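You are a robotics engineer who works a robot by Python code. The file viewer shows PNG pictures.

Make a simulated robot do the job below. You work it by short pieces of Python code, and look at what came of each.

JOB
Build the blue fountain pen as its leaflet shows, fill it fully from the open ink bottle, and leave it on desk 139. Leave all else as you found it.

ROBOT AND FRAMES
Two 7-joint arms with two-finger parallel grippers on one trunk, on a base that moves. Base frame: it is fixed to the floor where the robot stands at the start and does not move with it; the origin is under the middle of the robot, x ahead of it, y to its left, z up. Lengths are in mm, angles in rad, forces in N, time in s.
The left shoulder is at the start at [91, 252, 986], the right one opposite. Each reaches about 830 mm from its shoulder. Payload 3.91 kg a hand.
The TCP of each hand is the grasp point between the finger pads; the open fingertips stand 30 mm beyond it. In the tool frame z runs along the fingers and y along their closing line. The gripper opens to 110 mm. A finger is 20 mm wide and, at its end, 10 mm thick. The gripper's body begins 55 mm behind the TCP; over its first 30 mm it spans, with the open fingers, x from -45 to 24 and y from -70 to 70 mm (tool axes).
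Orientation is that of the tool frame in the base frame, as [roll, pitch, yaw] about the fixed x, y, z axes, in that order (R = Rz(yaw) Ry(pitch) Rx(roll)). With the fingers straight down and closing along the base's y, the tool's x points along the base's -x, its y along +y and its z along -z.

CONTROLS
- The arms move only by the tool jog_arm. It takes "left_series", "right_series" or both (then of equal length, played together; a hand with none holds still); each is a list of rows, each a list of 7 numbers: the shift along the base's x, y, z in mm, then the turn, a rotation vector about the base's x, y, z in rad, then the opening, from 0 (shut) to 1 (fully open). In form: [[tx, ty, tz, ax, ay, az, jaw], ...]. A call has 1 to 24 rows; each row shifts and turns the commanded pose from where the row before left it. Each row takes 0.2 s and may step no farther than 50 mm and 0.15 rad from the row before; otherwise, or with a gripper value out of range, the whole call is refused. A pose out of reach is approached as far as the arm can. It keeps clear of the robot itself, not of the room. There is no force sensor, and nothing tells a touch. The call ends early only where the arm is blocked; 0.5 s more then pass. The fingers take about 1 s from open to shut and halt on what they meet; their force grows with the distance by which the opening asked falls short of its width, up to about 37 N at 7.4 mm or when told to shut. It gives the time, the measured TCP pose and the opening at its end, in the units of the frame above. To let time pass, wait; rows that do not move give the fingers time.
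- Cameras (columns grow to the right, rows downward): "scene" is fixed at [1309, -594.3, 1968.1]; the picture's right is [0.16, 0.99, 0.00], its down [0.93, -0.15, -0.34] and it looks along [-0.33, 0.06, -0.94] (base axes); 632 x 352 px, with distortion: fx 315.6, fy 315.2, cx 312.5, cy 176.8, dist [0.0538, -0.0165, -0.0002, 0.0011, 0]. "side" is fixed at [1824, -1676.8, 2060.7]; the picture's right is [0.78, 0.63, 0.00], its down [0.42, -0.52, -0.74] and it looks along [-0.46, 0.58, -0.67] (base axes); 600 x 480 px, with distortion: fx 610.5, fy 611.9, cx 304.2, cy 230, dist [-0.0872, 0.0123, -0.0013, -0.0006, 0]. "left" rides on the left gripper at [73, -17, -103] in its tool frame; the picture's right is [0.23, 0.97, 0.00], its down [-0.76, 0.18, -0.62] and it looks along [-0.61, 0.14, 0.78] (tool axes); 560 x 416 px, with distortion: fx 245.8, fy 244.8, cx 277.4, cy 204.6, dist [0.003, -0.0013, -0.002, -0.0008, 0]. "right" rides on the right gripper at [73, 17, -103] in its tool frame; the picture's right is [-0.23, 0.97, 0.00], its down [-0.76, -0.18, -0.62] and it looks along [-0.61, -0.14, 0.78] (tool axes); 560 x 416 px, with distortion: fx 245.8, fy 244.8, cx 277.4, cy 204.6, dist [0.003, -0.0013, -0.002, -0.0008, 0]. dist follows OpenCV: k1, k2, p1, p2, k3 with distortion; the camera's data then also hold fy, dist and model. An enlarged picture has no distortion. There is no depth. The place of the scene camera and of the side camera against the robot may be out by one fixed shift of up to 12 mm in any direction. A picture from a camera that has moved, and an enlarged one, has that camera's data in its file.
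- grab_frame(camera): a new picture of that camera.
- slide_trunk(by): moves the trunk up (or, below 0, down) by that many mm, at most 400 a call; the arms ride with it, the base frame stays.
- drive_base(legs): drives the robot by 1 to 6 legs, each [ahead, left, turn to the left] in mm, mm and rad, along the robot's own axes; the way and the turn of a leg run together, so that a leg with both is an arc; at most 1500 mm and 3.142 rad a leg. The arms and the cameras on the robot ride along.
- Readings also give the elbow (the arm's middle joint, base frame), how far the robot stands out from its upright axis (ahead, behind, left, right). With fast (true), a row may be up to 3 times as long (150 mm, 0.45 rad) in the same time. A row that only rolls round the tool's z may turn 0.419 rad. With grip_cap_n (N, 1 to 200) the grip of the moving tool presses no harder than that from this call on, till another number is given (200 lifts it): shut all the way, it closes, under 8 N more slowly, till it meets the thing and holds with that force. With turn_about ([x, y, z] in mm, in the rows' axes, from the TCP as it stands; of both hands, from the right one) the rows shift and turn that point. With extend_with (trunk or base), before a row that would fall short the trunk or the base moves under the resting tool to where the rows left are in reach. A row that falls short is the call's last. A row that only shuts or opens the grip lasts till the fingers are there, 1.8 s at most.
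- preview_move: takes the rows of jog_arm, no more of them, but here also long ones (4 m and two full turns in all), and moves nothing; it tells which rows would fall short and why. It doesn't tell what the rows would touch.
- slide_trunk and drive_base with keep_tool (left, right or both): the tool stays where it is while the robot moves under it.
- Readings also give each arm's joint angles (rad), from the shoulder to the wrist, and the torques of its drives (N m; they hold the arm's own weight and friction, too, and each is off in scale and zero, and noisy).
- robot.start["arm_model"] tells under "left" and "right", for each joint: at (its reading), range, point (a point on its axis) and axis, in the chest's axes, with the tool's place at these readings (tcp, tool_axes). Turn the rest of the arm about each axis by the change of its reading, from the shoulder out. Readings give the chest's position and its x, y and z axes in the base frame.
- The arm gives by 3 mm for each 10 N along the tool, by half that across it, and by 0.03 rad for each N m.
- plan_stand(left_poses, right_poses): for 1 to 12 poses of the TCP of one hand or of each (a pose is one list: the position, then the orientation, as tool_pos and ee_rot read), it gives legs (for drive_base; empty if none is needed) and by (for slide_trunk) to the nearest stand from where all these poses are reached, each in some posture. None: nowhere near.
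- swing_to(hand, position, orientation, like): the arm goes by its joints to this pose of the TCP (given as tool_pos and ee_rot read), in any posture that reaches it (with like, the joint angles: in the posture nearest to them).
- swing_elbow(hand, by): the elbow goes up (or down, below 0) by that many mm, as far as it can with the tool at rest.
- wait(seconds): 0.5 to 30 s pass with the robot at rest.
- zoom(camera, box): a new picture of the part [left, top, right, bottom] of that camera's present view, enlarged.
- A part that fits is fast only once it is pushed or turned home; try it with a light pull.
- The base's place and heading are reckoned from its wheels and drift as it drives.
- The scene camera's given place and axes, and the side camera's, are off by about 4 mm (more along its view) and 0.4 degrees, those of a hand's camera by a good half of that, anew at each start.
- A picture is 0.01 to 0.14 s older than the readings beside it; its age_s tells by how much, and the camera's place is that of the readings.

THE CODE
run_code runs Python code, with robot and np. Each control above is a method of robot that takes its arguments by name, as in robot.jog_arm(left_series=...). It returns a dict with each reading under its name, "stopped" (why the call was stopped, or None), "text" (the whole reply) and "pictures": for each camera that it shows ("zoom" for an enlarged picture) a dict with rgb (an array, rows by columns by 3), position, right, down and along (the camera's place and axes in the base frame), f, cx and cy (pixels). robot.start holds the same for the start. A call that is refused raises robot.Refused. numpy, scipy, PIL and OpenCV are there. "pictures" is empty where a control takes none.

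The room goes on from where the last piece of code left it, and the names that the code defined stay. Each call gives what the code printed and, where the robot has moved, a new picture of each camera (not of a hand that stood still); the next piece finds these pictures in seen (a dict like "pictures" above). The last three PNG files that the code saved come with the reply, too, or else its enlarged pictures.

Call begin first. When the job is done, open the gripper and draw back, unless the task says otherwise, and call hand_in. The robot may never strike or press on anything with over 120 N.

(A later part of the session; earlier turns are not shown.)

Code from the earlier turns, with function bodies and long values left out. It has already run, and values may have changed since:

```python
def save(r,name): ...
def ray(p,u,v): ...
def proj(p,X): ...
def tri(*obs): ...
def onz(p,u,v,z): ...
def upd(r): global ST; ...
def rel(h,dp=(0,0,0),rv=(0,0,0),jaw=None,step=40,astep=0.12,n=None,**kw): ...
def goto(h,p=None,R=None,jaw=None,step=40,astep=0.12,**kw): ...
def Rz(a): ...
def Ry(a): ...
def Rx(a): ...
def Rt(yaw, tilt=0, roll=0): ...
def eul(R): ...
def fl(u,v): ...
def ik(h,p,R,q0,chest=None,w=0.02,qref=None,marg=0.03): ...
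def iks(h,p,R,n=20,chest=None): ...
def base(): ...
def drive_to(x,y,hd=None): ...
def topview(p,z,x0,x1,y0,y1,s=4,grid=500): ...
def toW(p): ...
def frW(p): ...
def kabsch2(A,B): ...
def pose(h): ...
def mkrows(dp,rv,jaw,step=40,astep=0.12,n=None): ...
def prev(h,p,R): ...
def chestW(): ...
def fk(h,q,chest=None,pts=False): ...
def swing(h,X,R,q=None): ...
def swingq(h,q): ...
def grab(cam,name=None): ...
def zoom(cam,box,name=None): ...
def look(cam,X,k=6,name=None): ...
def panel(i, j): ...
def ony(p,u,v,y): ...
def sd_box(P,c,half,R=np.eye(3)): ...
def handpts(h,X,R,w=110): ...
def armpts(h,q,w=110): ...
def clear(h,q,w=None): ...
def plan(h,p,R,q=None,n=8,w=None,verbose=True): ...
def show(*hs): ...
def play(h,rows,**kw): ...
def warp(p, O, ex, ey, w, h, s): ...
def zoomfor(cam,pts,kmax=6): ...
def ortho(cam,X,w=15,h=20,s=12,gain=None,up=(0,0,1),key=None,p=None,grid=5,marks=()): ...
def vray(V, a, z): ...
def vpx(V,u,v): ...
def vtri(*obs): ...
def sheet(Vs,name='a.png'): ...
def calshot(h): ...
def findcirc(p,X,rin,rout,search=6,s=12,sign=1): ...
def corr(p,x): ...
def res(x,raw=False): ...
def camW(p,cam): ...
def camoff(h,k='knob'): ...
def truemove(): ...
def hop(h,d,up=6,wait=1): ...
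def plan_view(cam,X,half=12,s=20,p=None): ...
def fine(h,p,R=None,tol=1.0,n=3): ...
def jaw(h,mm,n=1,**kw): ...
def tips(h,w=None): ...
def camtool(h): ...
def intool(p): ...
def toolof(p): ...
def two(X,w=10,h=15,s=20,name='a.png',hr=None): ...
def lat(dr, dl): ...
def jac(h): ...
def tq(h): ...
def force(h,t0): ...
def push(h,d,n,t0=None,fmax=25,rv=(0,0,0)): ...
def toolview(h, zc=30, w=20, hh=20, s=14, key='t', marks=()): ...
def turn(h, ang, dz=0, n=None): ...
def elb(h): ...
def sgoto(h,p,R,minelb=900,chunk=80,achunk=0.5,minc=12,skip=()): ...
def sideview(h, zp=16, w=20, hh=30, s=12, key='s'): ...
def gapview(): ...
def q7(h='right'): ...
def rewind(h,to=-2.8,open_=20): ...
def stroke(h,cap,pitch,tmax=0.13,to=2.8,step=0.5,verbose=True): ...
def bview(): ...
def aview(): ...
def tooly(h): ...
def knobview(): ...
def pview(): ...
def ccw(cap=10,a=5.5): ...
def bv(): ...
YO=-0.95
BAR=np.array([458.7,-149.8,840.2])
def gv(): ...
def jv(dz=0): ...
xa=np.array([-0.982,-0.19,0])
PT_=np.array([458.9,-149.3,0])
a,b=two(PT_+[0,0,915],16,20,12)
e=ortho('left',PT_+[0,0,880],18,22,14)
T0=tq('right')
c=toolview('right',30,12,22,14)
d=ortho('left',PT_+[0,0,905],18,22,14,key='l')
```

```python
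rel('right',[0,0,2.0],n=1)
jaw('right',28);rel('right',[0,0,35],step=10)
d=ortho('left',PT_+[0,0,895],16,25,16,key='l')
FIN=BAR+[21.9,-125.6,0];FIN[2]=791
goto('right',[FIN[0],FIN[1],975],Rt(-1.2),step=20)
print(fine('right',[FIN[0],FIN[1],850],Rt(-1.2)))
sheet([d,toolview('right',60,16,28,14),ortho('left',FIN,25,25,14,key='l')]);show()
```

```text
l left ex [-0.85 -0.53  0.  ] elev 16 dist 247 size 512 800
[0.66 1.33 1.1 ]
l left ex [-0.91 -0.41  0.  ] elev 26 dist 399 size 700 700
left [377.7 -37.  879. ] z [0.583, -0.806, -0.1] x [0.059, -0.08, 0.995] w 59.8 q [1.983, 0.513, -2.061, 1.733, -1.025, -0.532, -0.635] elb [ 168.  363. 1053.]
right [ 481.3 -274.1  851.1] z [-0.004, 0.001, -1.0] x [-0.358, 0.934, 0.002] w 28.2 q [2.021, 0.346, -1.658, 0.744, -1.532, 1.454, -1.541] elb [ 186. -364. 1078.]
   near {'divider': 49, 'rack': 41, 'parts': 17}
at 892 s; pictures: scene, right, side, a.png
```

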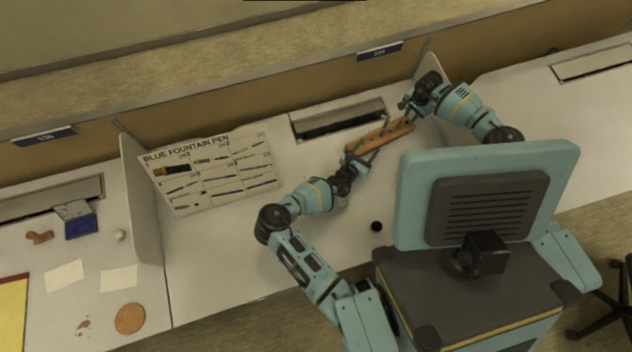

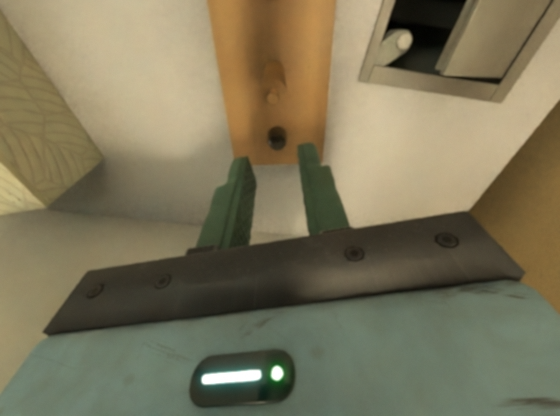

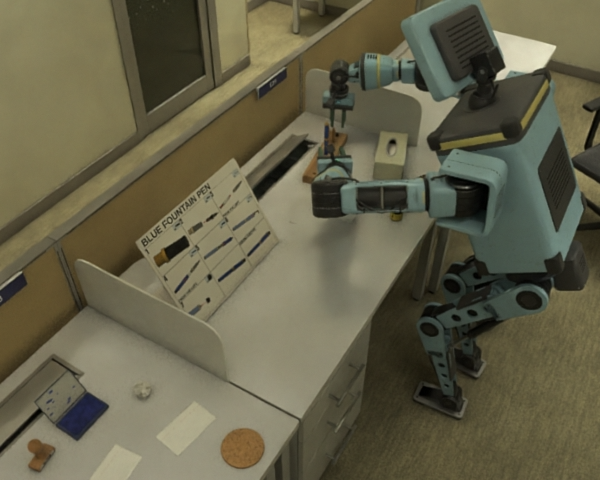

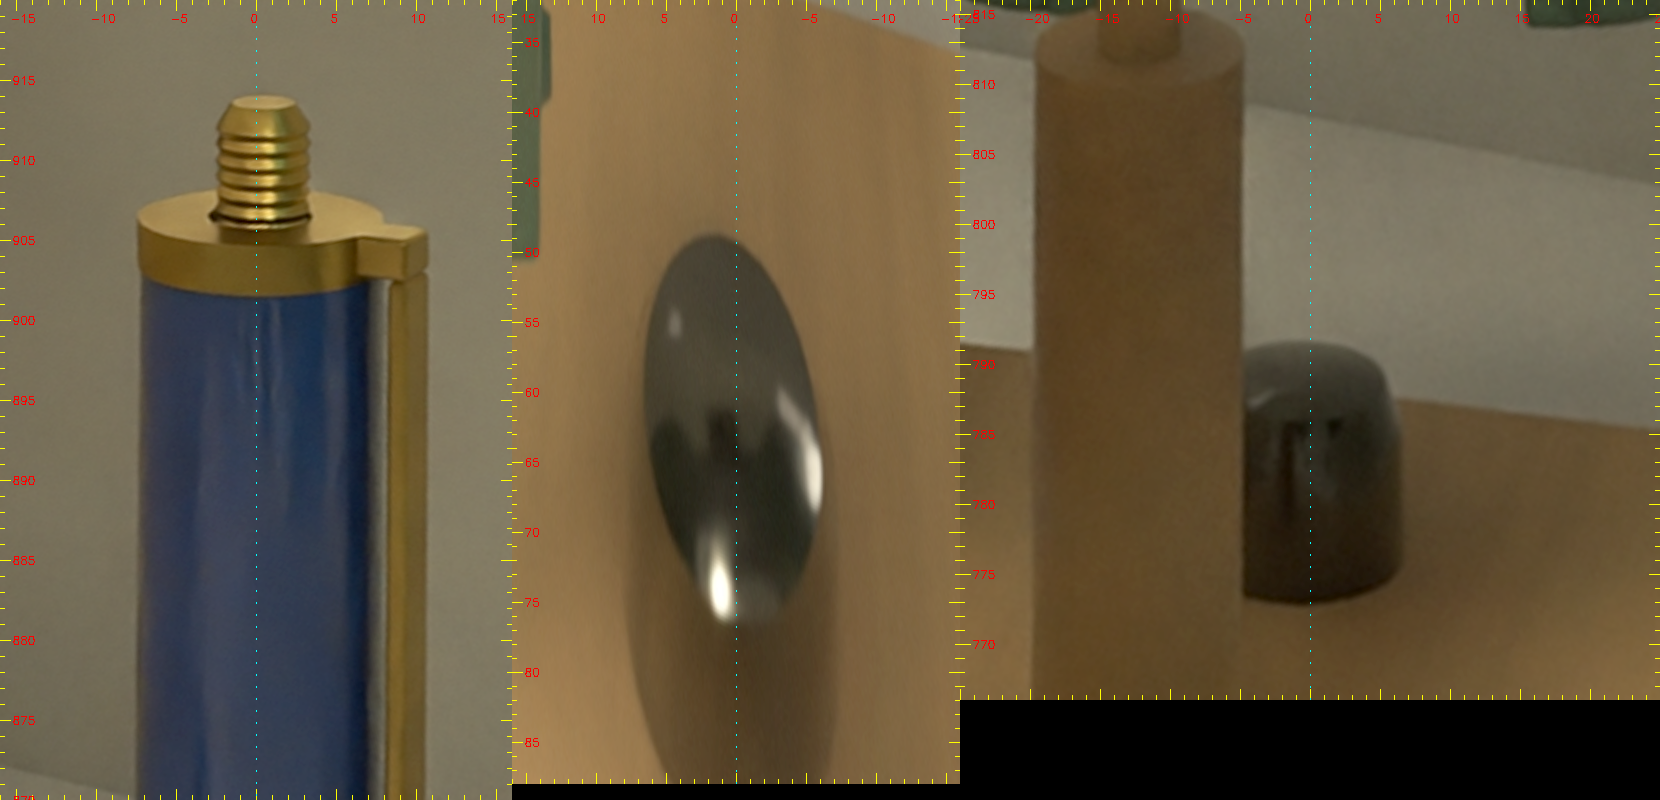

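```python
y1=tooly('right');p_=pose('right')[0]+0.3*y1
plan('right',[p_[0],p_[1],811],Rt(-0.5),w=28)
turn('right',-0.7)
rel('right',0.3*y1+0.9*tooly('right')+[0,0,-33],step=8)
sheet([toolview('right',30,16,22,14),ortho('left',FIN,25,22,14,key='l')]);show('right')
```

```text
right plan q [1.96, 0.32, -1.66, 0.69, -1.55, 1.39, -2.27] err 0 elb [ 189. -355. 1055.] {'desk': 30, 'divider': 34, 'rack': 3, 'parts': 4}
l left ex [-0.91 -0.41  0.  ] elev 26 dist 399 size 700 616
right [ 482.  -272.8  816.7] z [0.002, 0.001, -1.0] x [-0.877, 0.481, -0.001] w 28.2 q [1.963, 0.326, -1.651, 0.709, -1.557, 1.4, -2.257] elb [ 188. -358. 1061.]
   near {'desk': 35, 'divider': 36, 'rack': 8, 'parts': 1}
at 895 s; pictures: scene, right, side, a.png
```

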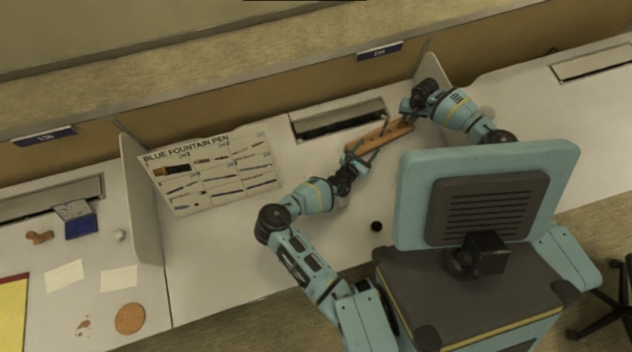

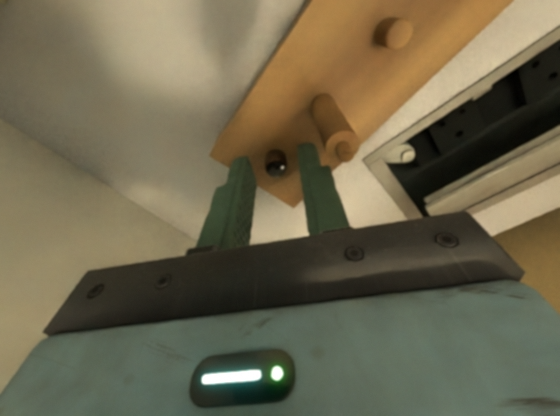

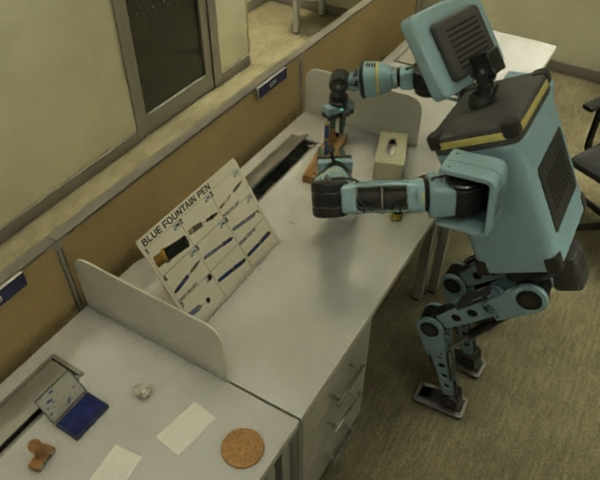

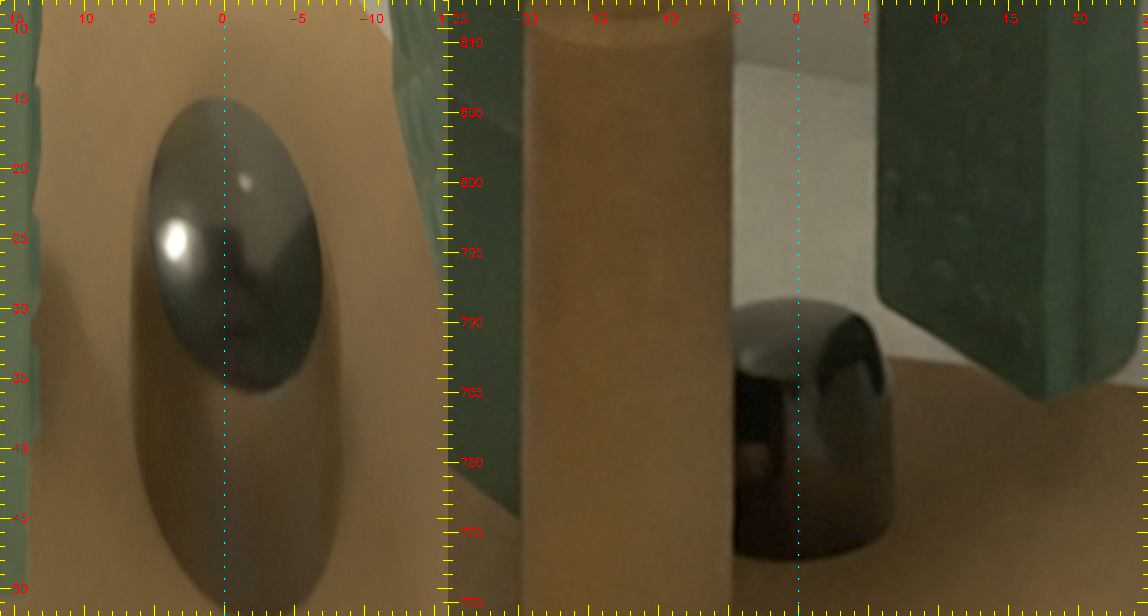

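```python
rel('right',-0.7*pose('right')[1][:,0]+[0,0,-3],n=2);T0=tq('right')
push('right',[0,0,-1.2],2,T0,fmax=2.5)
jaw('right',20);print(jaw('right',0,grip_cap_n=25))
a=toolview('right',30,14,22,14)
T0=tq('right');push('right',[0,0,4],4,T0,fmax=5)
sheet([a,toolview('right',30,14,22,14),ortho('left',FIN+[0,0,5],25,22,14,key='l')]);show('right')
```

```text
1 cmd [ 0.   0.  -1.2] got [ 0.8 -0.  -2.4] z 811.7 F [ 0.3 -0.1 -0.3] w 28.2 t7 -0.04
2 cmd [ 0.   0.  -2.4] got [ 1.9  1.  -2.5] z 811.6 F [-0.4  0.1  0.2] w 28.2 t7 -0.06
14.0
1 cmd [0 0 4] got [-2.2 -0.2  3.2] z 814.8 F [-0.  -0.1  0.1] w 13.9 t7 -0.1
2 cmd [0 0 8] got [-1.5  0.3  7.7] z 819.3 F [ 0.2  0.3 -0.6] w 13.9 t7 -0.09
3 cmd [ 0  0 12] got [-0.8 -1.  12.1] z 823.7 F [ 0.1 -0.3 -1.2] w 13.9 t7 -0.05
4 cmd [ 0  0 16] got [-1.8  0.4 16.4] z 828.0 F [-0.   0.3  0.2] w 13.9 t7 -0.1
l left ex [-0.91 -0.41  0.  ] elev 25 dist 397 size 700 616
right [ 481.3 -272.6  828. ] z [0.003, -0.0, -1.0] x [-0.877, 0.481, -0.003] w 13.9 q [1.981, 0.333, -1.648, 0.719, -1.555, 1.417, -2.253] elb [ 192. -362. 1064.]
   near {'desk': 46, 'divider': 35, 'rack': 19, 'parts': 9}
at 900 s; pictures: scene, right, side, a.png
```

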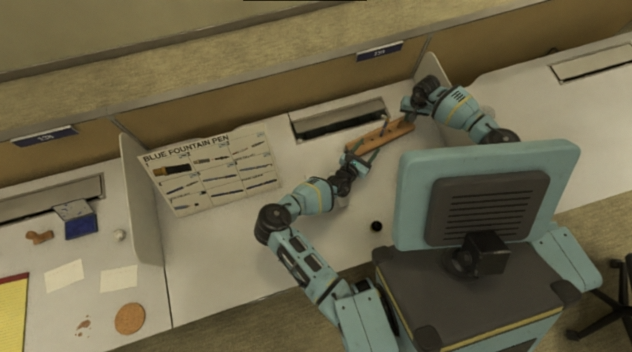

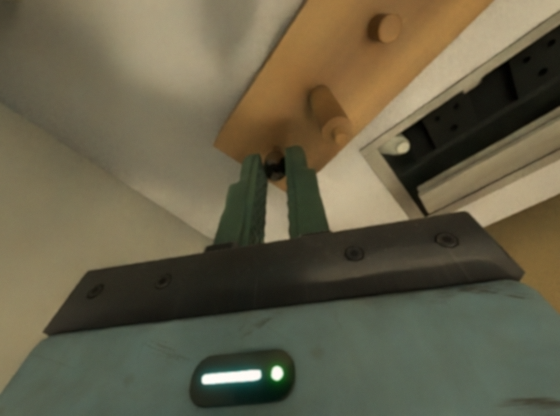

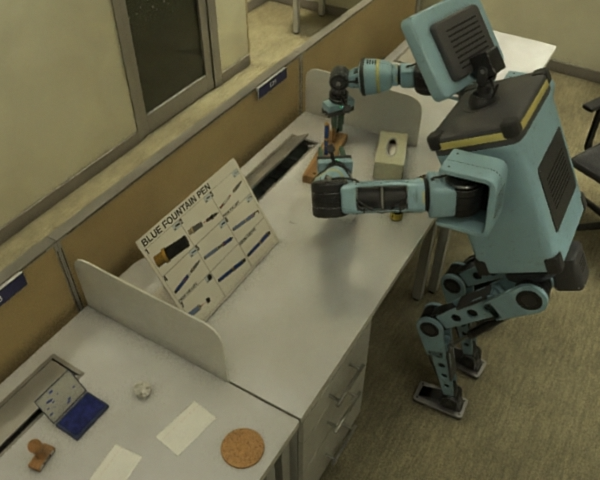

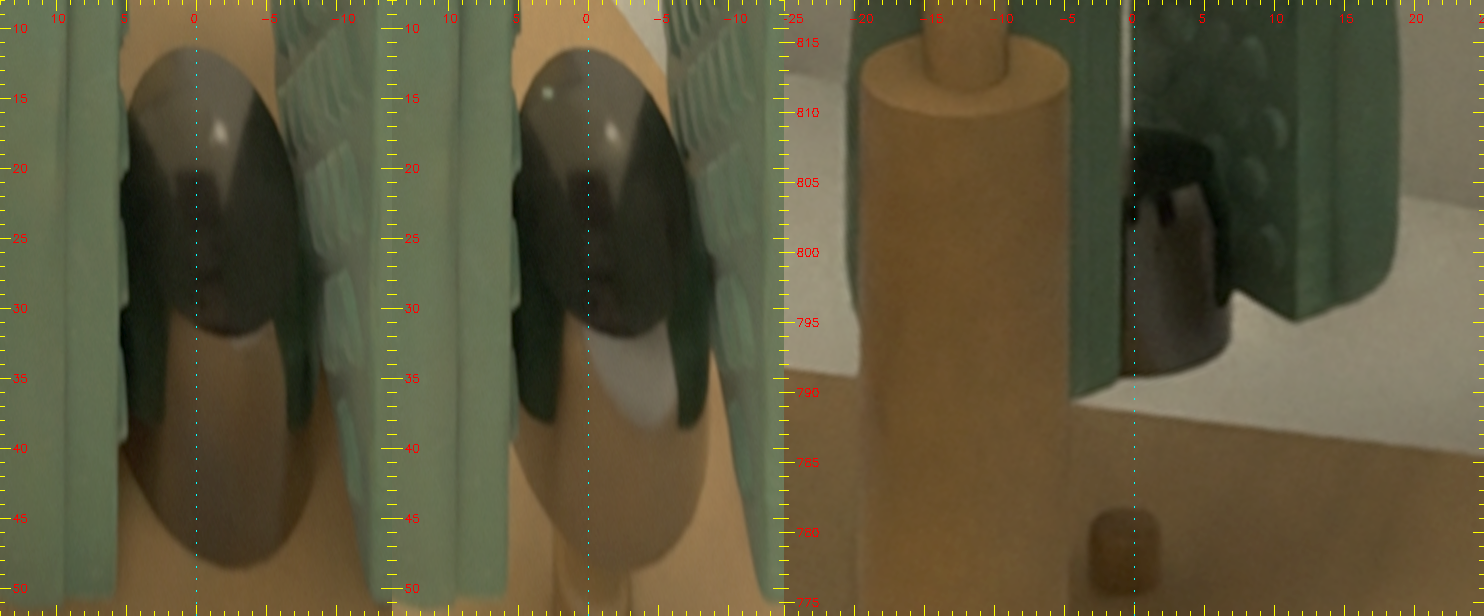

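```python
rel('right',[0,0,145],step=20)
goto('right',PT_+[0,0,970],Rt(0.3),step=20)
sgoto('left',[385,-45,858],Rt(YO,np.pi/2+0.1,np.pi),930)
print(fine('right',PT_+[0.5,0.8,954],Rt(0.3)));show()
sheet([toolview('right',42,12,22,14),ortho('left',PT_+[0,0,913],18,16,18,key='l')])
```

```text
[-0.21 -1.58  1.  ]
left [384.6 -44.  856.9] z [0.575, -0.812, 0.103] x [-0.061, 0.082, 0.995] w 59.8 q [1.801, 0.461, -1.986, 1.559, -1.415, -0.688, -0.387] elb [ 161.  348. 1002.]
   near {'desk': 33, 'rack': 50}
right [ 459.2 -150.1  955. ] z [0.001, 0.004, -1.0] x [-0.956, -0.295, -0.002] w 13.9 q [2.164, 0.192, -1.574, 0.85, -1.522, 1.627, -2.784] elb [ 199. -314. 1128.]
l left ex [-0.85 -0.52  0.  ] elev 2 dist 241 size 648 576
at 907 s; pictures: scene, right, left, side, a.png
```

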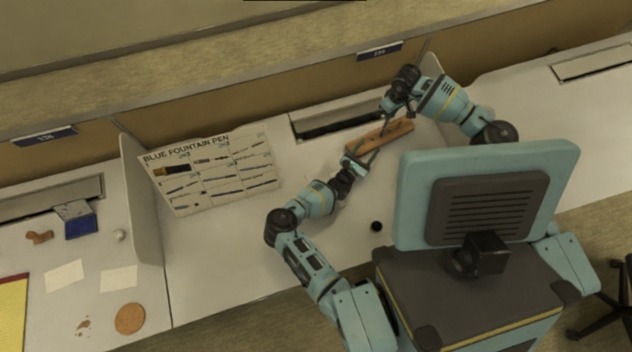

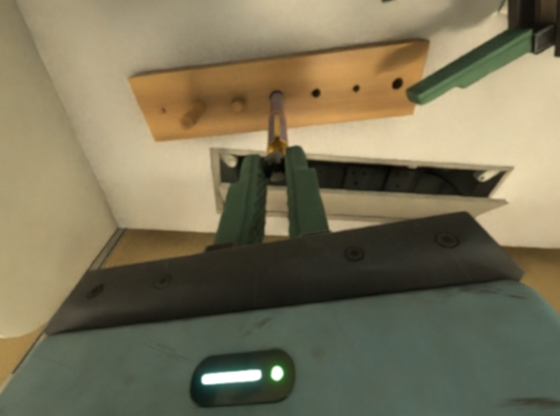

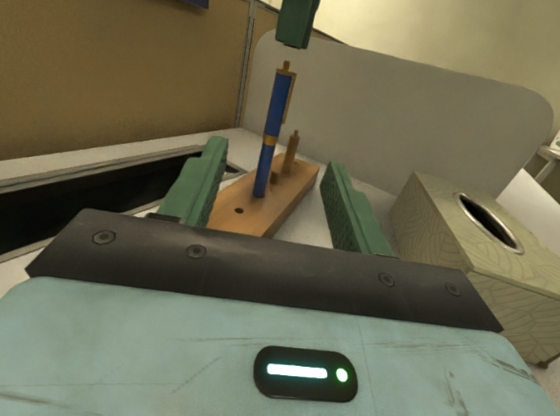

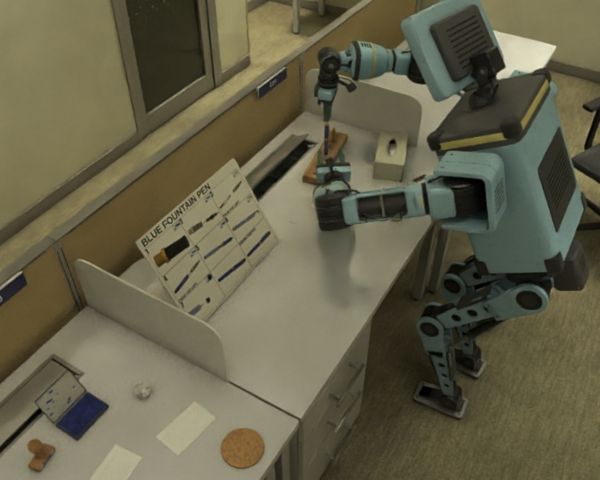

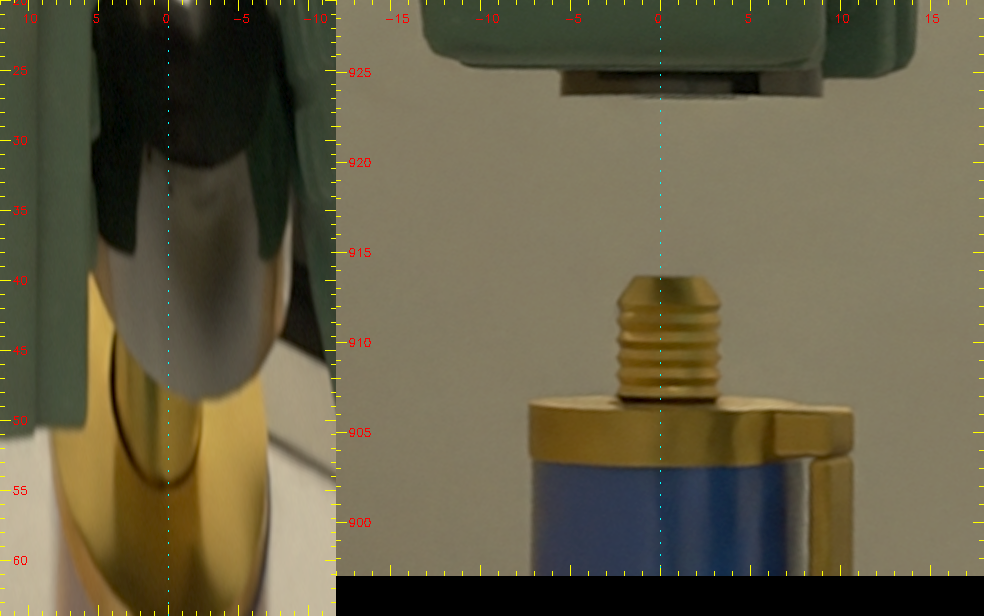

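```python
show()
```

```text
left [384.6 -44.  856.9] z [0.575, -0.812, 0.103] x [-0.061, 0.082, 0.995] w 59.8 q [1.801, 0.461, -1.986, 1.559, -1.415, -0.688, -0.387] elb [ 161.  348. 1002.]
   near {'desk': 33, 'rack': 50}
right [ 459.2 -150.1  955. ] z [0.001, 0.004, -1.0] x [-0.956, -0.295, -0.002] w 13.9 q [2.164, 0.192, -1.574, 0.85, -1.522, 1.627, -2.784] elb [ 199. -314. 1128.]
at 907 s; pictures: none, as the robot has not moved
```

```python
rel('right',[0.4,1.4,-5],n=2)
print(pose('right')[0])
a=toolview('right',zc=36,w=18,hh=18,s=14)
b=ortho('left',[458.9,-149.3,915],w=18,h=18,s=14,key='l')
sheet([a,b])
```

```text
[ 458.99 -148.27  948.2 ]
l left ex [-0.85 -0.52  0.  ] elev 2 dist 241 size 504 504
at 907 s; pictures: scene, right, side, a.png
```

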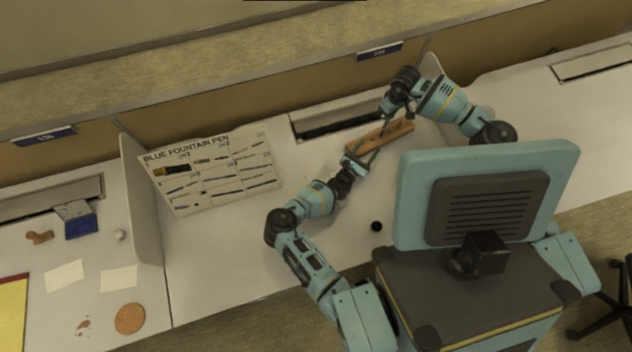

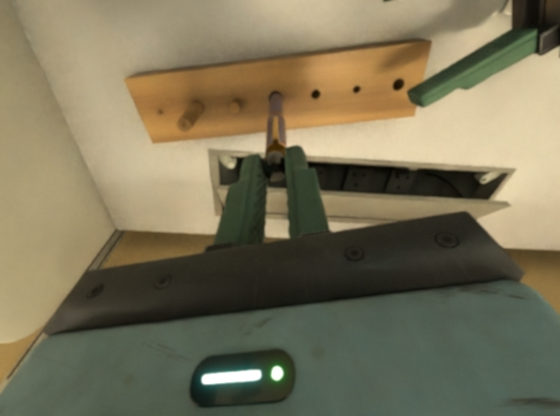

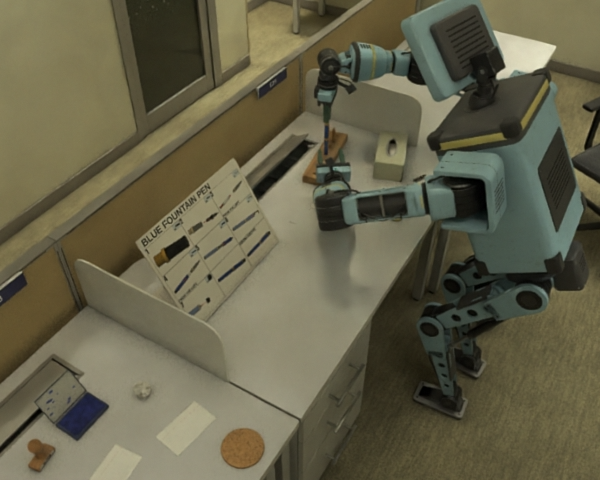

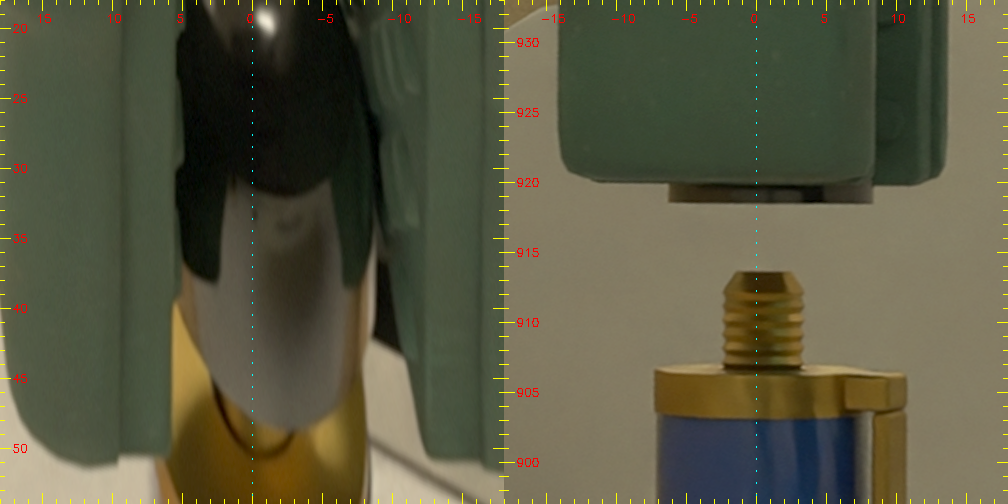

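```python
rel('right',[0.15,0.45,-2],n=1)
T0=tq('right')
push('right',[0,0,-1],5,T0,fmax=6)
a=toolview('right',zc=36,w=18,hh=18,s=14)
b=ortho('left',[458.9,-149.3,912],w=18,h=18,s=14,key='l')
sheet([a,b])
```

```text
1 cmd [ 0  0 -1] got [ 1.2 -0.6 -0.2] z 946.9 F [-0.2 -0.  -0.2] w 13.9 t7 -0.07
2 cmd [ 0  0 -2] got [ 0.8 -0.4 -1.5] z 945.6 F [-0.1  0.7  0.3] w 13.9 t7 -0.02
3 cmd [ 0  0 -3] got [ 1.8  0.1 -3.2] z 943.9 F [ 0.2  0.2 -0.4] w 13.9 t7 -0.03
4 cmd [ 0  0 -4] got [ 1.3 -0.7 -3.4] z 943.7 F [-0.   0.5  0.1] w 13.9 t7 -0.03
5 cmd [ 0  0 -5] got [ 0.5  0.4 -5. ] z 942.1 F [-0.2  0.5 -0.2] w 13.9 t7 -0.04
l left ex [-0.85 -0.52  0.  ] elev 3 dist 241 size 504 504
at 910 s; pictures: scene, right, side, a.png
```

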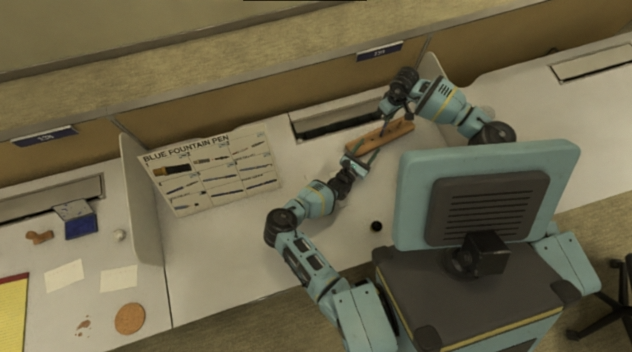

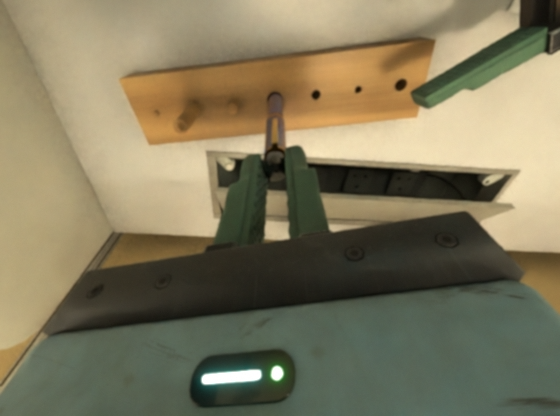

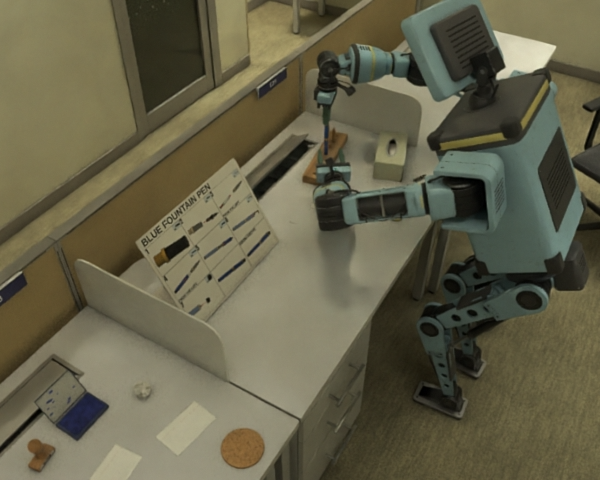

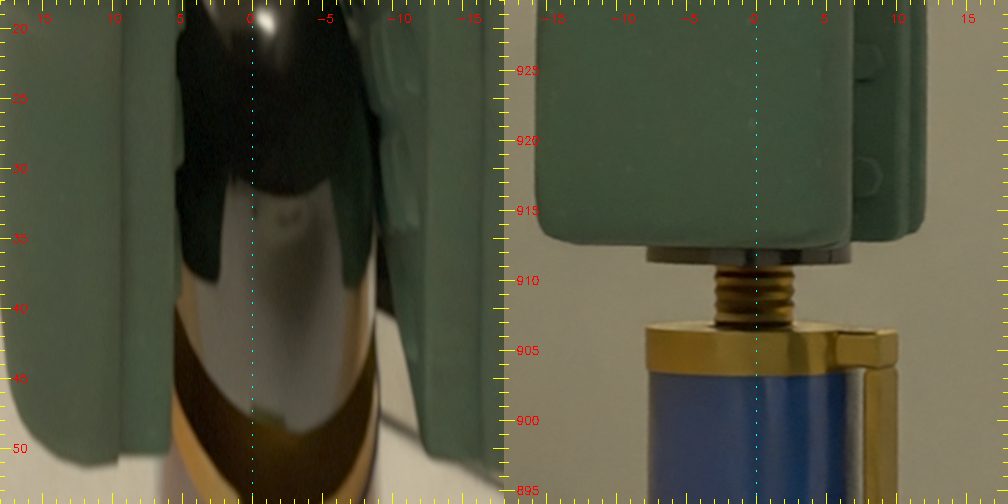

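```python
push('right',[0,0,-0.7],6,T0,fmax=3.5)
b=ortho('left',[458.9,-149.3,912],w=18,h=18,s=14,key='l')
sheet([b])
```

```text
1 cmd [ 0.   0.  -0.7] got [-1.1 -0.5 -2.3] z 939.8 F [-0.1  0.3 -0.1] w 13.9 t7 -0.04
2 cmd [ 0.   0.  -1.4] got [-1.1 -0.5 -2.3] z 939.8 F [ 0.2 -0.1 -0.7] w 13.9 t7 -0.04
3 cmd [ 0.   0.  -2.1] got [-0.7 -0.6 -2.5] z 939.6 F [-0.3  0.3  1.7] w 13.9 t7 -0.04
4 cmd [ 0.   0.  -2.8] got [-0.6 -0.7 -2.5] z 939.6 F [0.2 0.5 1.9] w 13.9 t7 -0.09
5 cmd [ 0.   0.  -3.5] got [-0.7 -1.  -0.6] z 941.5 F [-0.3  0.5  4.2] w 13.9 t7 -0.03
l left ex [-0.85 -0.52  0.  ] elev 3 dist 241 size 504 504
at 912 s; pictures: scene, side, a.png
```

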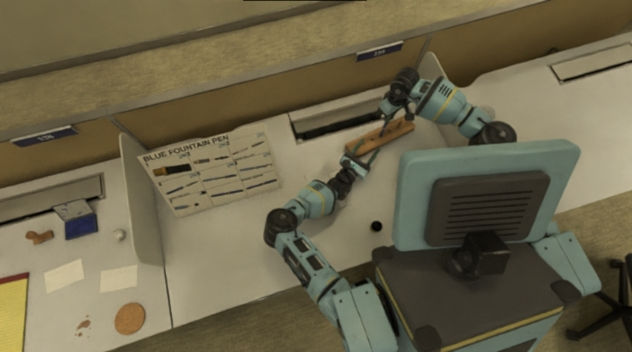

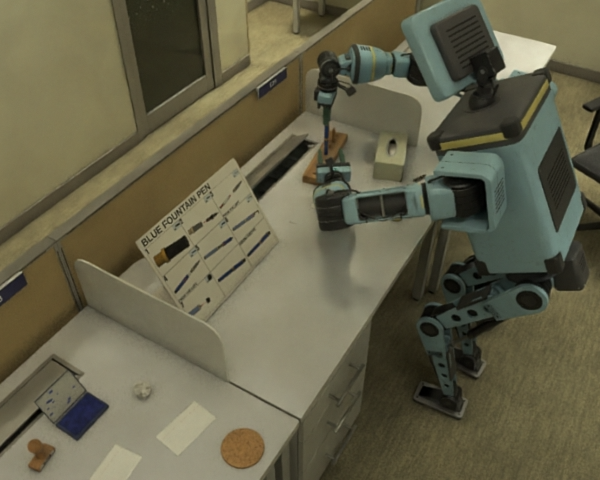

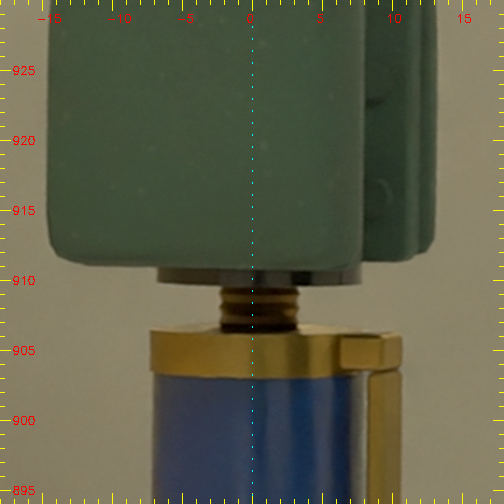

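```python
ims=[]
for k in range(3):
    lg=[]
    for j in range(3):
        turn('right',0.6,-0.1);lg.append(tq('right')[6])
    print(lg,force('right',T0).round(1),pose('right')[0],q7('right'))
    ims.append(ortho('left',[458.9,-149.3,908],w=15,h=14,s=12,key='l'))
sheet(ims)
```

```text
[np.float64(0.02), np.float64(0.05), np.float64(0.0)] [-0.4 -0.   5.2] [ 459.82 -147.81  939.8 ] -0.988
l left ex [-0.85 -0.52  0.  ] elev 4 dist 241 size 360 336
[np.float64(-0.02), np.float64(-0.01), np.float64(-0.11)] [-0.2  0.9  0.9] [ 460.27 -148.74  940.1 ] 0.817
l left ex [-0.85 -0.52  0.  ] elev 3 dist 241 size 360 336
[np.float64(-0.09), np.float64(0.0), np.float64(-0.01)] [-1.3  0.5  1.6] [ 459.99 -146.52  939.3 ] 2.616
l left ex [-0.85 -0.52  0.  ] elev 3 dist 241 size 360 336
at 925 s; pictures: scene, right, side, a.png
```

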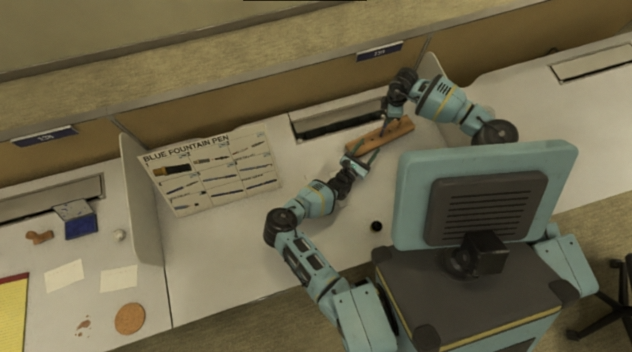

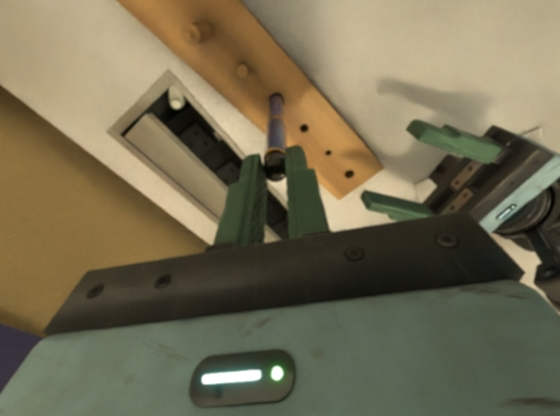

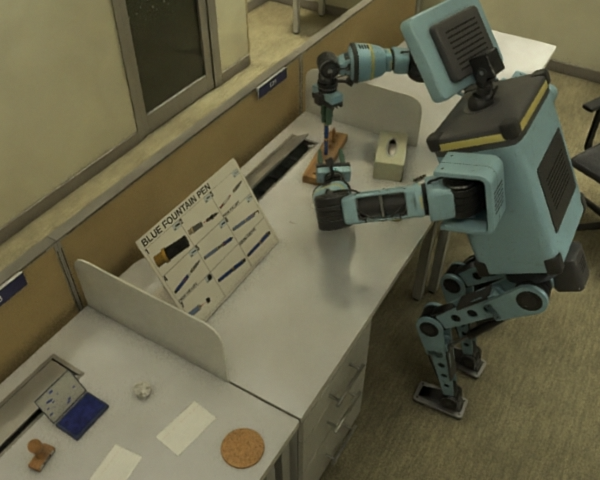

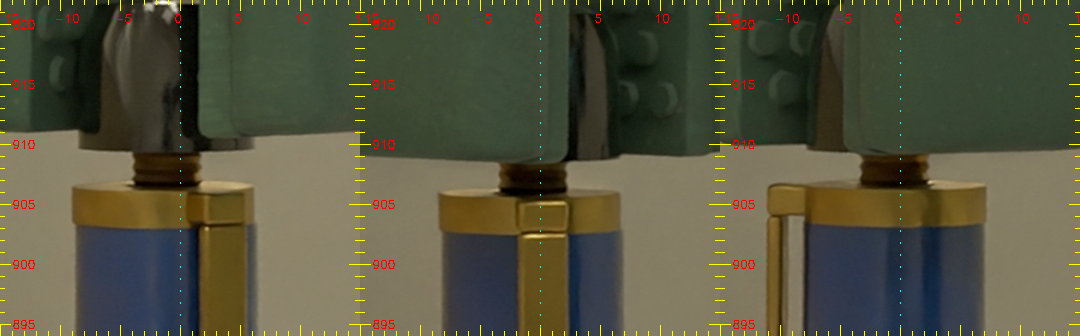

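```python
rewind('right',-2.8,open_=24)
print(pose('right')[0],q7('right'))
ims=[ortho('left',[458.9,-149.3,908],w=18,h=16,s=12,key='l'),toolview('right',zc=36,w=18,hh=16,s=12)]
sheet(ims)
```

```text
[ 459.39 -146.59  940.2 ] -2.787
l left ex [-0.85 -0.52  0.  ] elev 3 dist 241 size 432 384
at 934 s; pictures: scene, right, side, a.png
```

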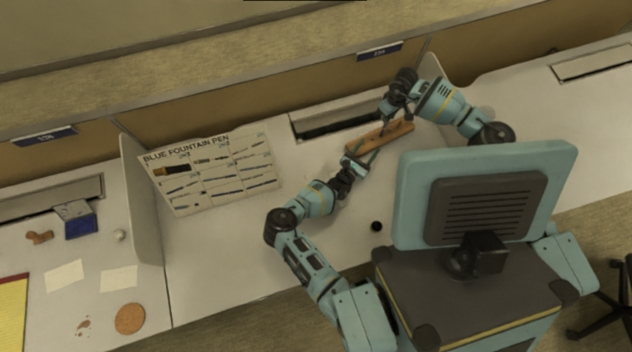

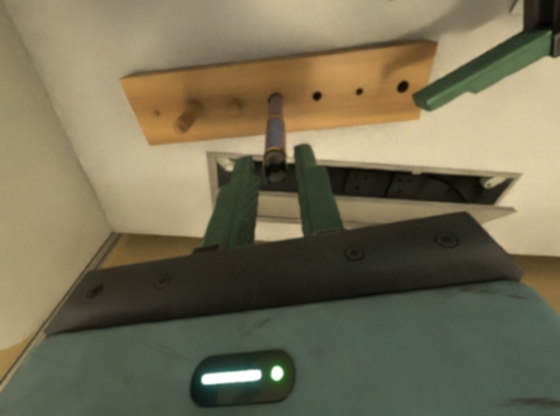

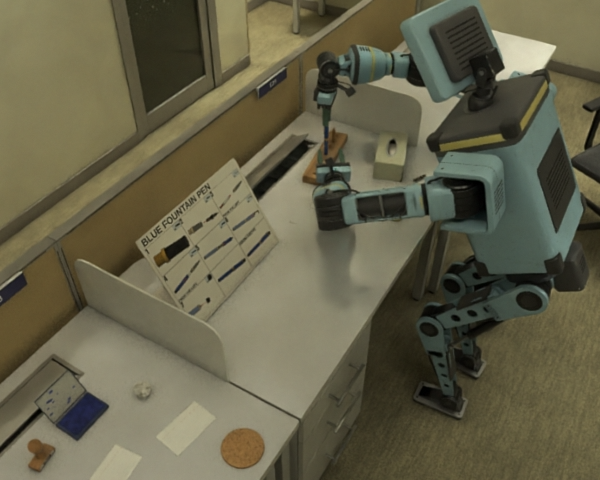

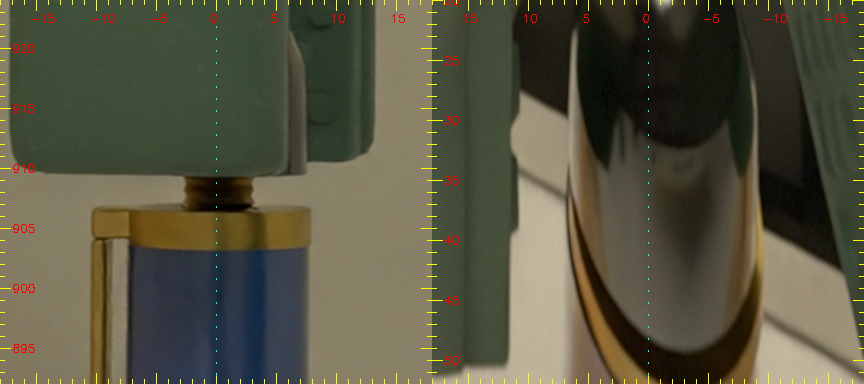

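```python
rel('right',[0,-0.3,1.8],n=1)
print(jaw('right',0,grip_cap_n=25),pose('right')[0]);T0=tq('right')
ims=[]
for k in range(3):
    turn('right',0.6,-0.05)
    print(tq('right')[6],force('right',T0).round(1),pose('right')[0],q7('right'))
    ims.append(ortho('left',[458.9,-149.3,908],w=15,h=14,s=12,key='l'))
sheet(ims)
```

```text
13.4 [ 460.81 -148.06  940.8 ]
-0.05 [-0.9  0.5 -0.2] [ 460.41 -148.04  940.8 ] -2.19
l left ex [-0.85 -0.52  0.  ] elev 3 dist 241 size 360 336
-0.08 [-1.2 -0.3 -0.5] [ 459.16 -146.97  940.5 ] -1.592
l left ex [-0.85 -0.52  0.  ] elev 3 dist 241 size 360 336
-0.05 [-1.2  0.8 -0.5] [ 459.35 -148.99  942.2 ] -0.986
l left ex [-0.85 -0.52  0.  ] elev 3 dist 241 size 360 336
at 940 s; pictures: scene, right, side, a.png
```

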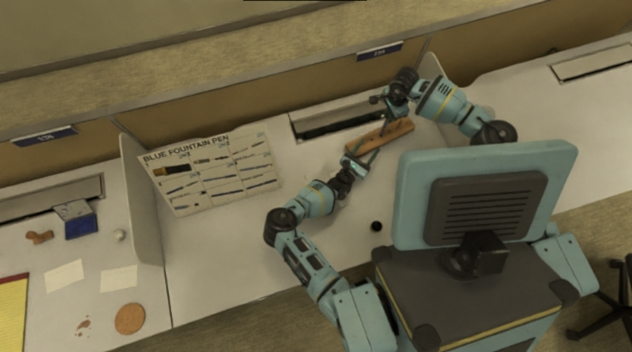

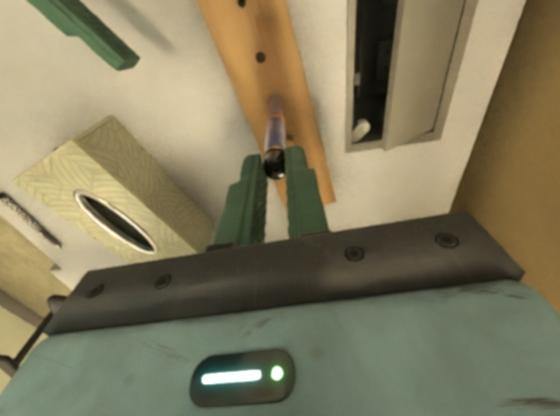

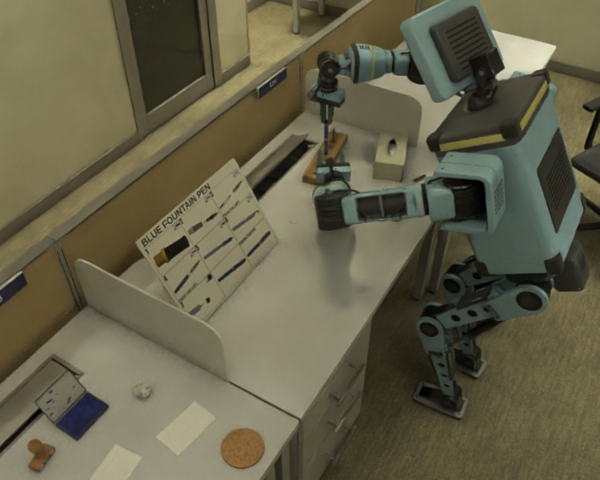

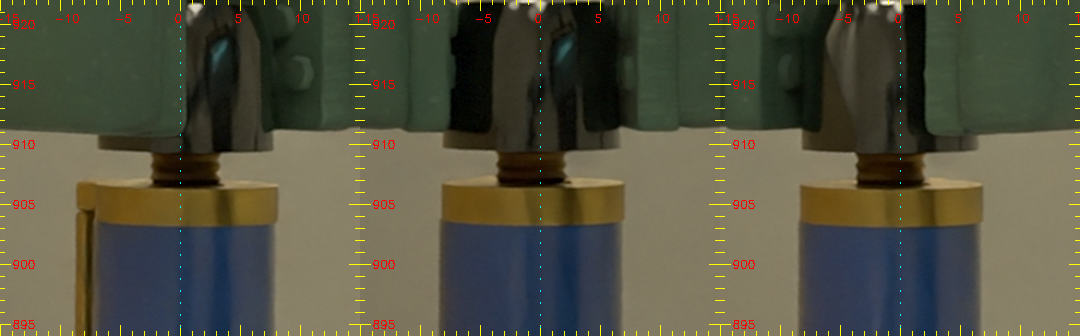

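```python
turn('right',-0.45,0)
print(pose('right')[0],q7('right'))
PC=np.array([459.3,-148.6,0])
for yaw in (-0.8,-0.95):
    R=Rt(yaw,np.pi/2-0.08,np.pi)
    for z in (860,868):
        p=np.array([PC[0],PC[1],z])-R[:,2]*18
        print(yaw,z,p.round(1),'cam',(p+R@np.array([73,-17,-103])).round())
        plan('left',p,R)
sheet([ortho('left',[458.9,-149.3,875],w=25,h=55,s=7,key='l'),toolview('right',zc=55,w=20,hh=45,s=8)])
```

```text
[ 460.22 -147.83  940.4 ] -1.438
-0.8 860 [ 446.8 -135.7  861.4] cam [392. -54. 942.]
left plan q [1.9, 0.15, -1.99, 1.3, -0.8, -0.56, -0.74] err 0 elb [ 192.  244. 1020.] {'desk': 38, 'tissue': 57, 'rack': 35, 'parts': 16}
-0.8 868 [ 446.8 -135.7  869.4] cam [392. -54. 950.]
left plan q [1.92, 0.15, -1.99, 1.32, -0.77, -0.56, -0.75] err 0 elb [ 194.  246. 1027.] {'desk': 39, 'tissue': 57, 'rack': 38, 'parts': 19}
-0.95 860 [ 448.9 -134.   861.4] cam [406. -45. 942.]
left plan q [1.89, 0.17, -1.96, 1.23, -1.22, -0.42, -0.36] err 0 elb [ 191.  252. 1017.] {'desk': 38, 'rack': 35, 'parts': 16}
-0.95 868 [ 448.9 -134.   869.4] cam [406. -45. 950.]
left plan q [1.9, 0.18, -1.96, 1.24, -1.19, -0.41, -0.39] err 0 elb [ 192.  254. 1022.] {'desk': 39, 'rack': 38, 'parts': 20}
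l left ex [-0.85 -0.52  0.  ] elev 11 dist 245 size 350 770
at 941 s; pictures: scene, right, side, a.png
```

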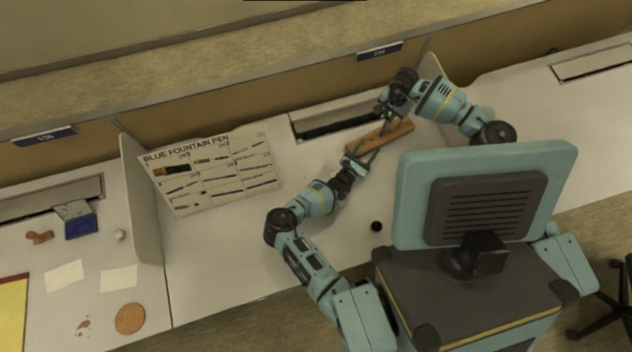

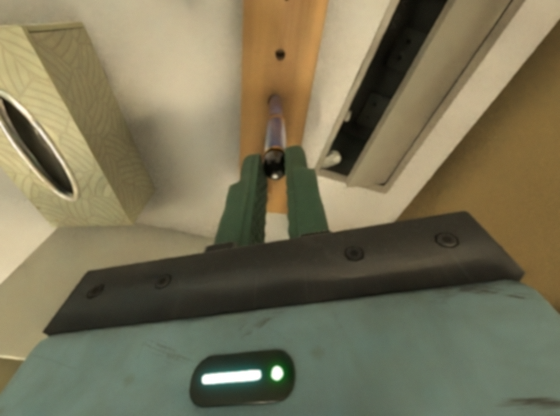

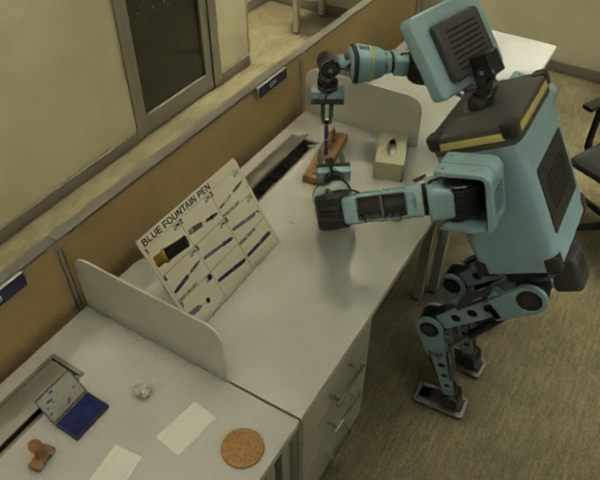

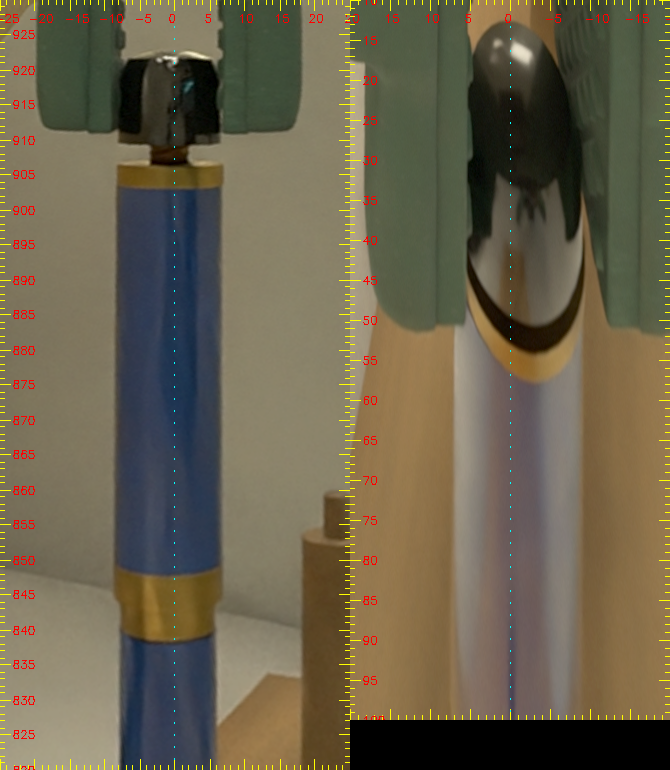

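```python
rewind('right',-2.8,open_=24)
RL=Rt(-0.9,np.pi/2-0.06,np.pi)
pL=np.array([459.3,-149.0,864])-RL[:,2]*18
jaw('left',44)
print(sgoto('left',pL-RL[:,2]*45,RL))
print(fine('left',pL-RL[:,2]*45,RL))
sheet([sideview('left',zp=63,w=30,hh=30,s=8)])
show()
```

```text
True
[-0.13 -0.03 -0.38]
sideview right dir in W [-0.78 -0.62  0.  ]
left [420.1 -99.8 867.4] z [0.621, -0.781, -0.063] x [0.044, -0.046, 0.998] w 44.0 q [1.897, 0.3, -1.969, 1.464, -0.984, -0.522, -0.644] elb [ 185.  297. 1023.]
   near {'tissue': 59, 'rack': 49, 'parts': 35}
right [ 461.2 -149.   941.7] z [-0.002, -0.001, -1.0] x [-0.951, -0.308, 0.002] w 23.7 q [2.169, 0.185, -1.62, 0.845, -1.492, 1.597, -2.8] elb [ 198. -310. 1120.]
   near {'parts': 57}
at 947 s; pictures: scene, right, left, side, a.png
```

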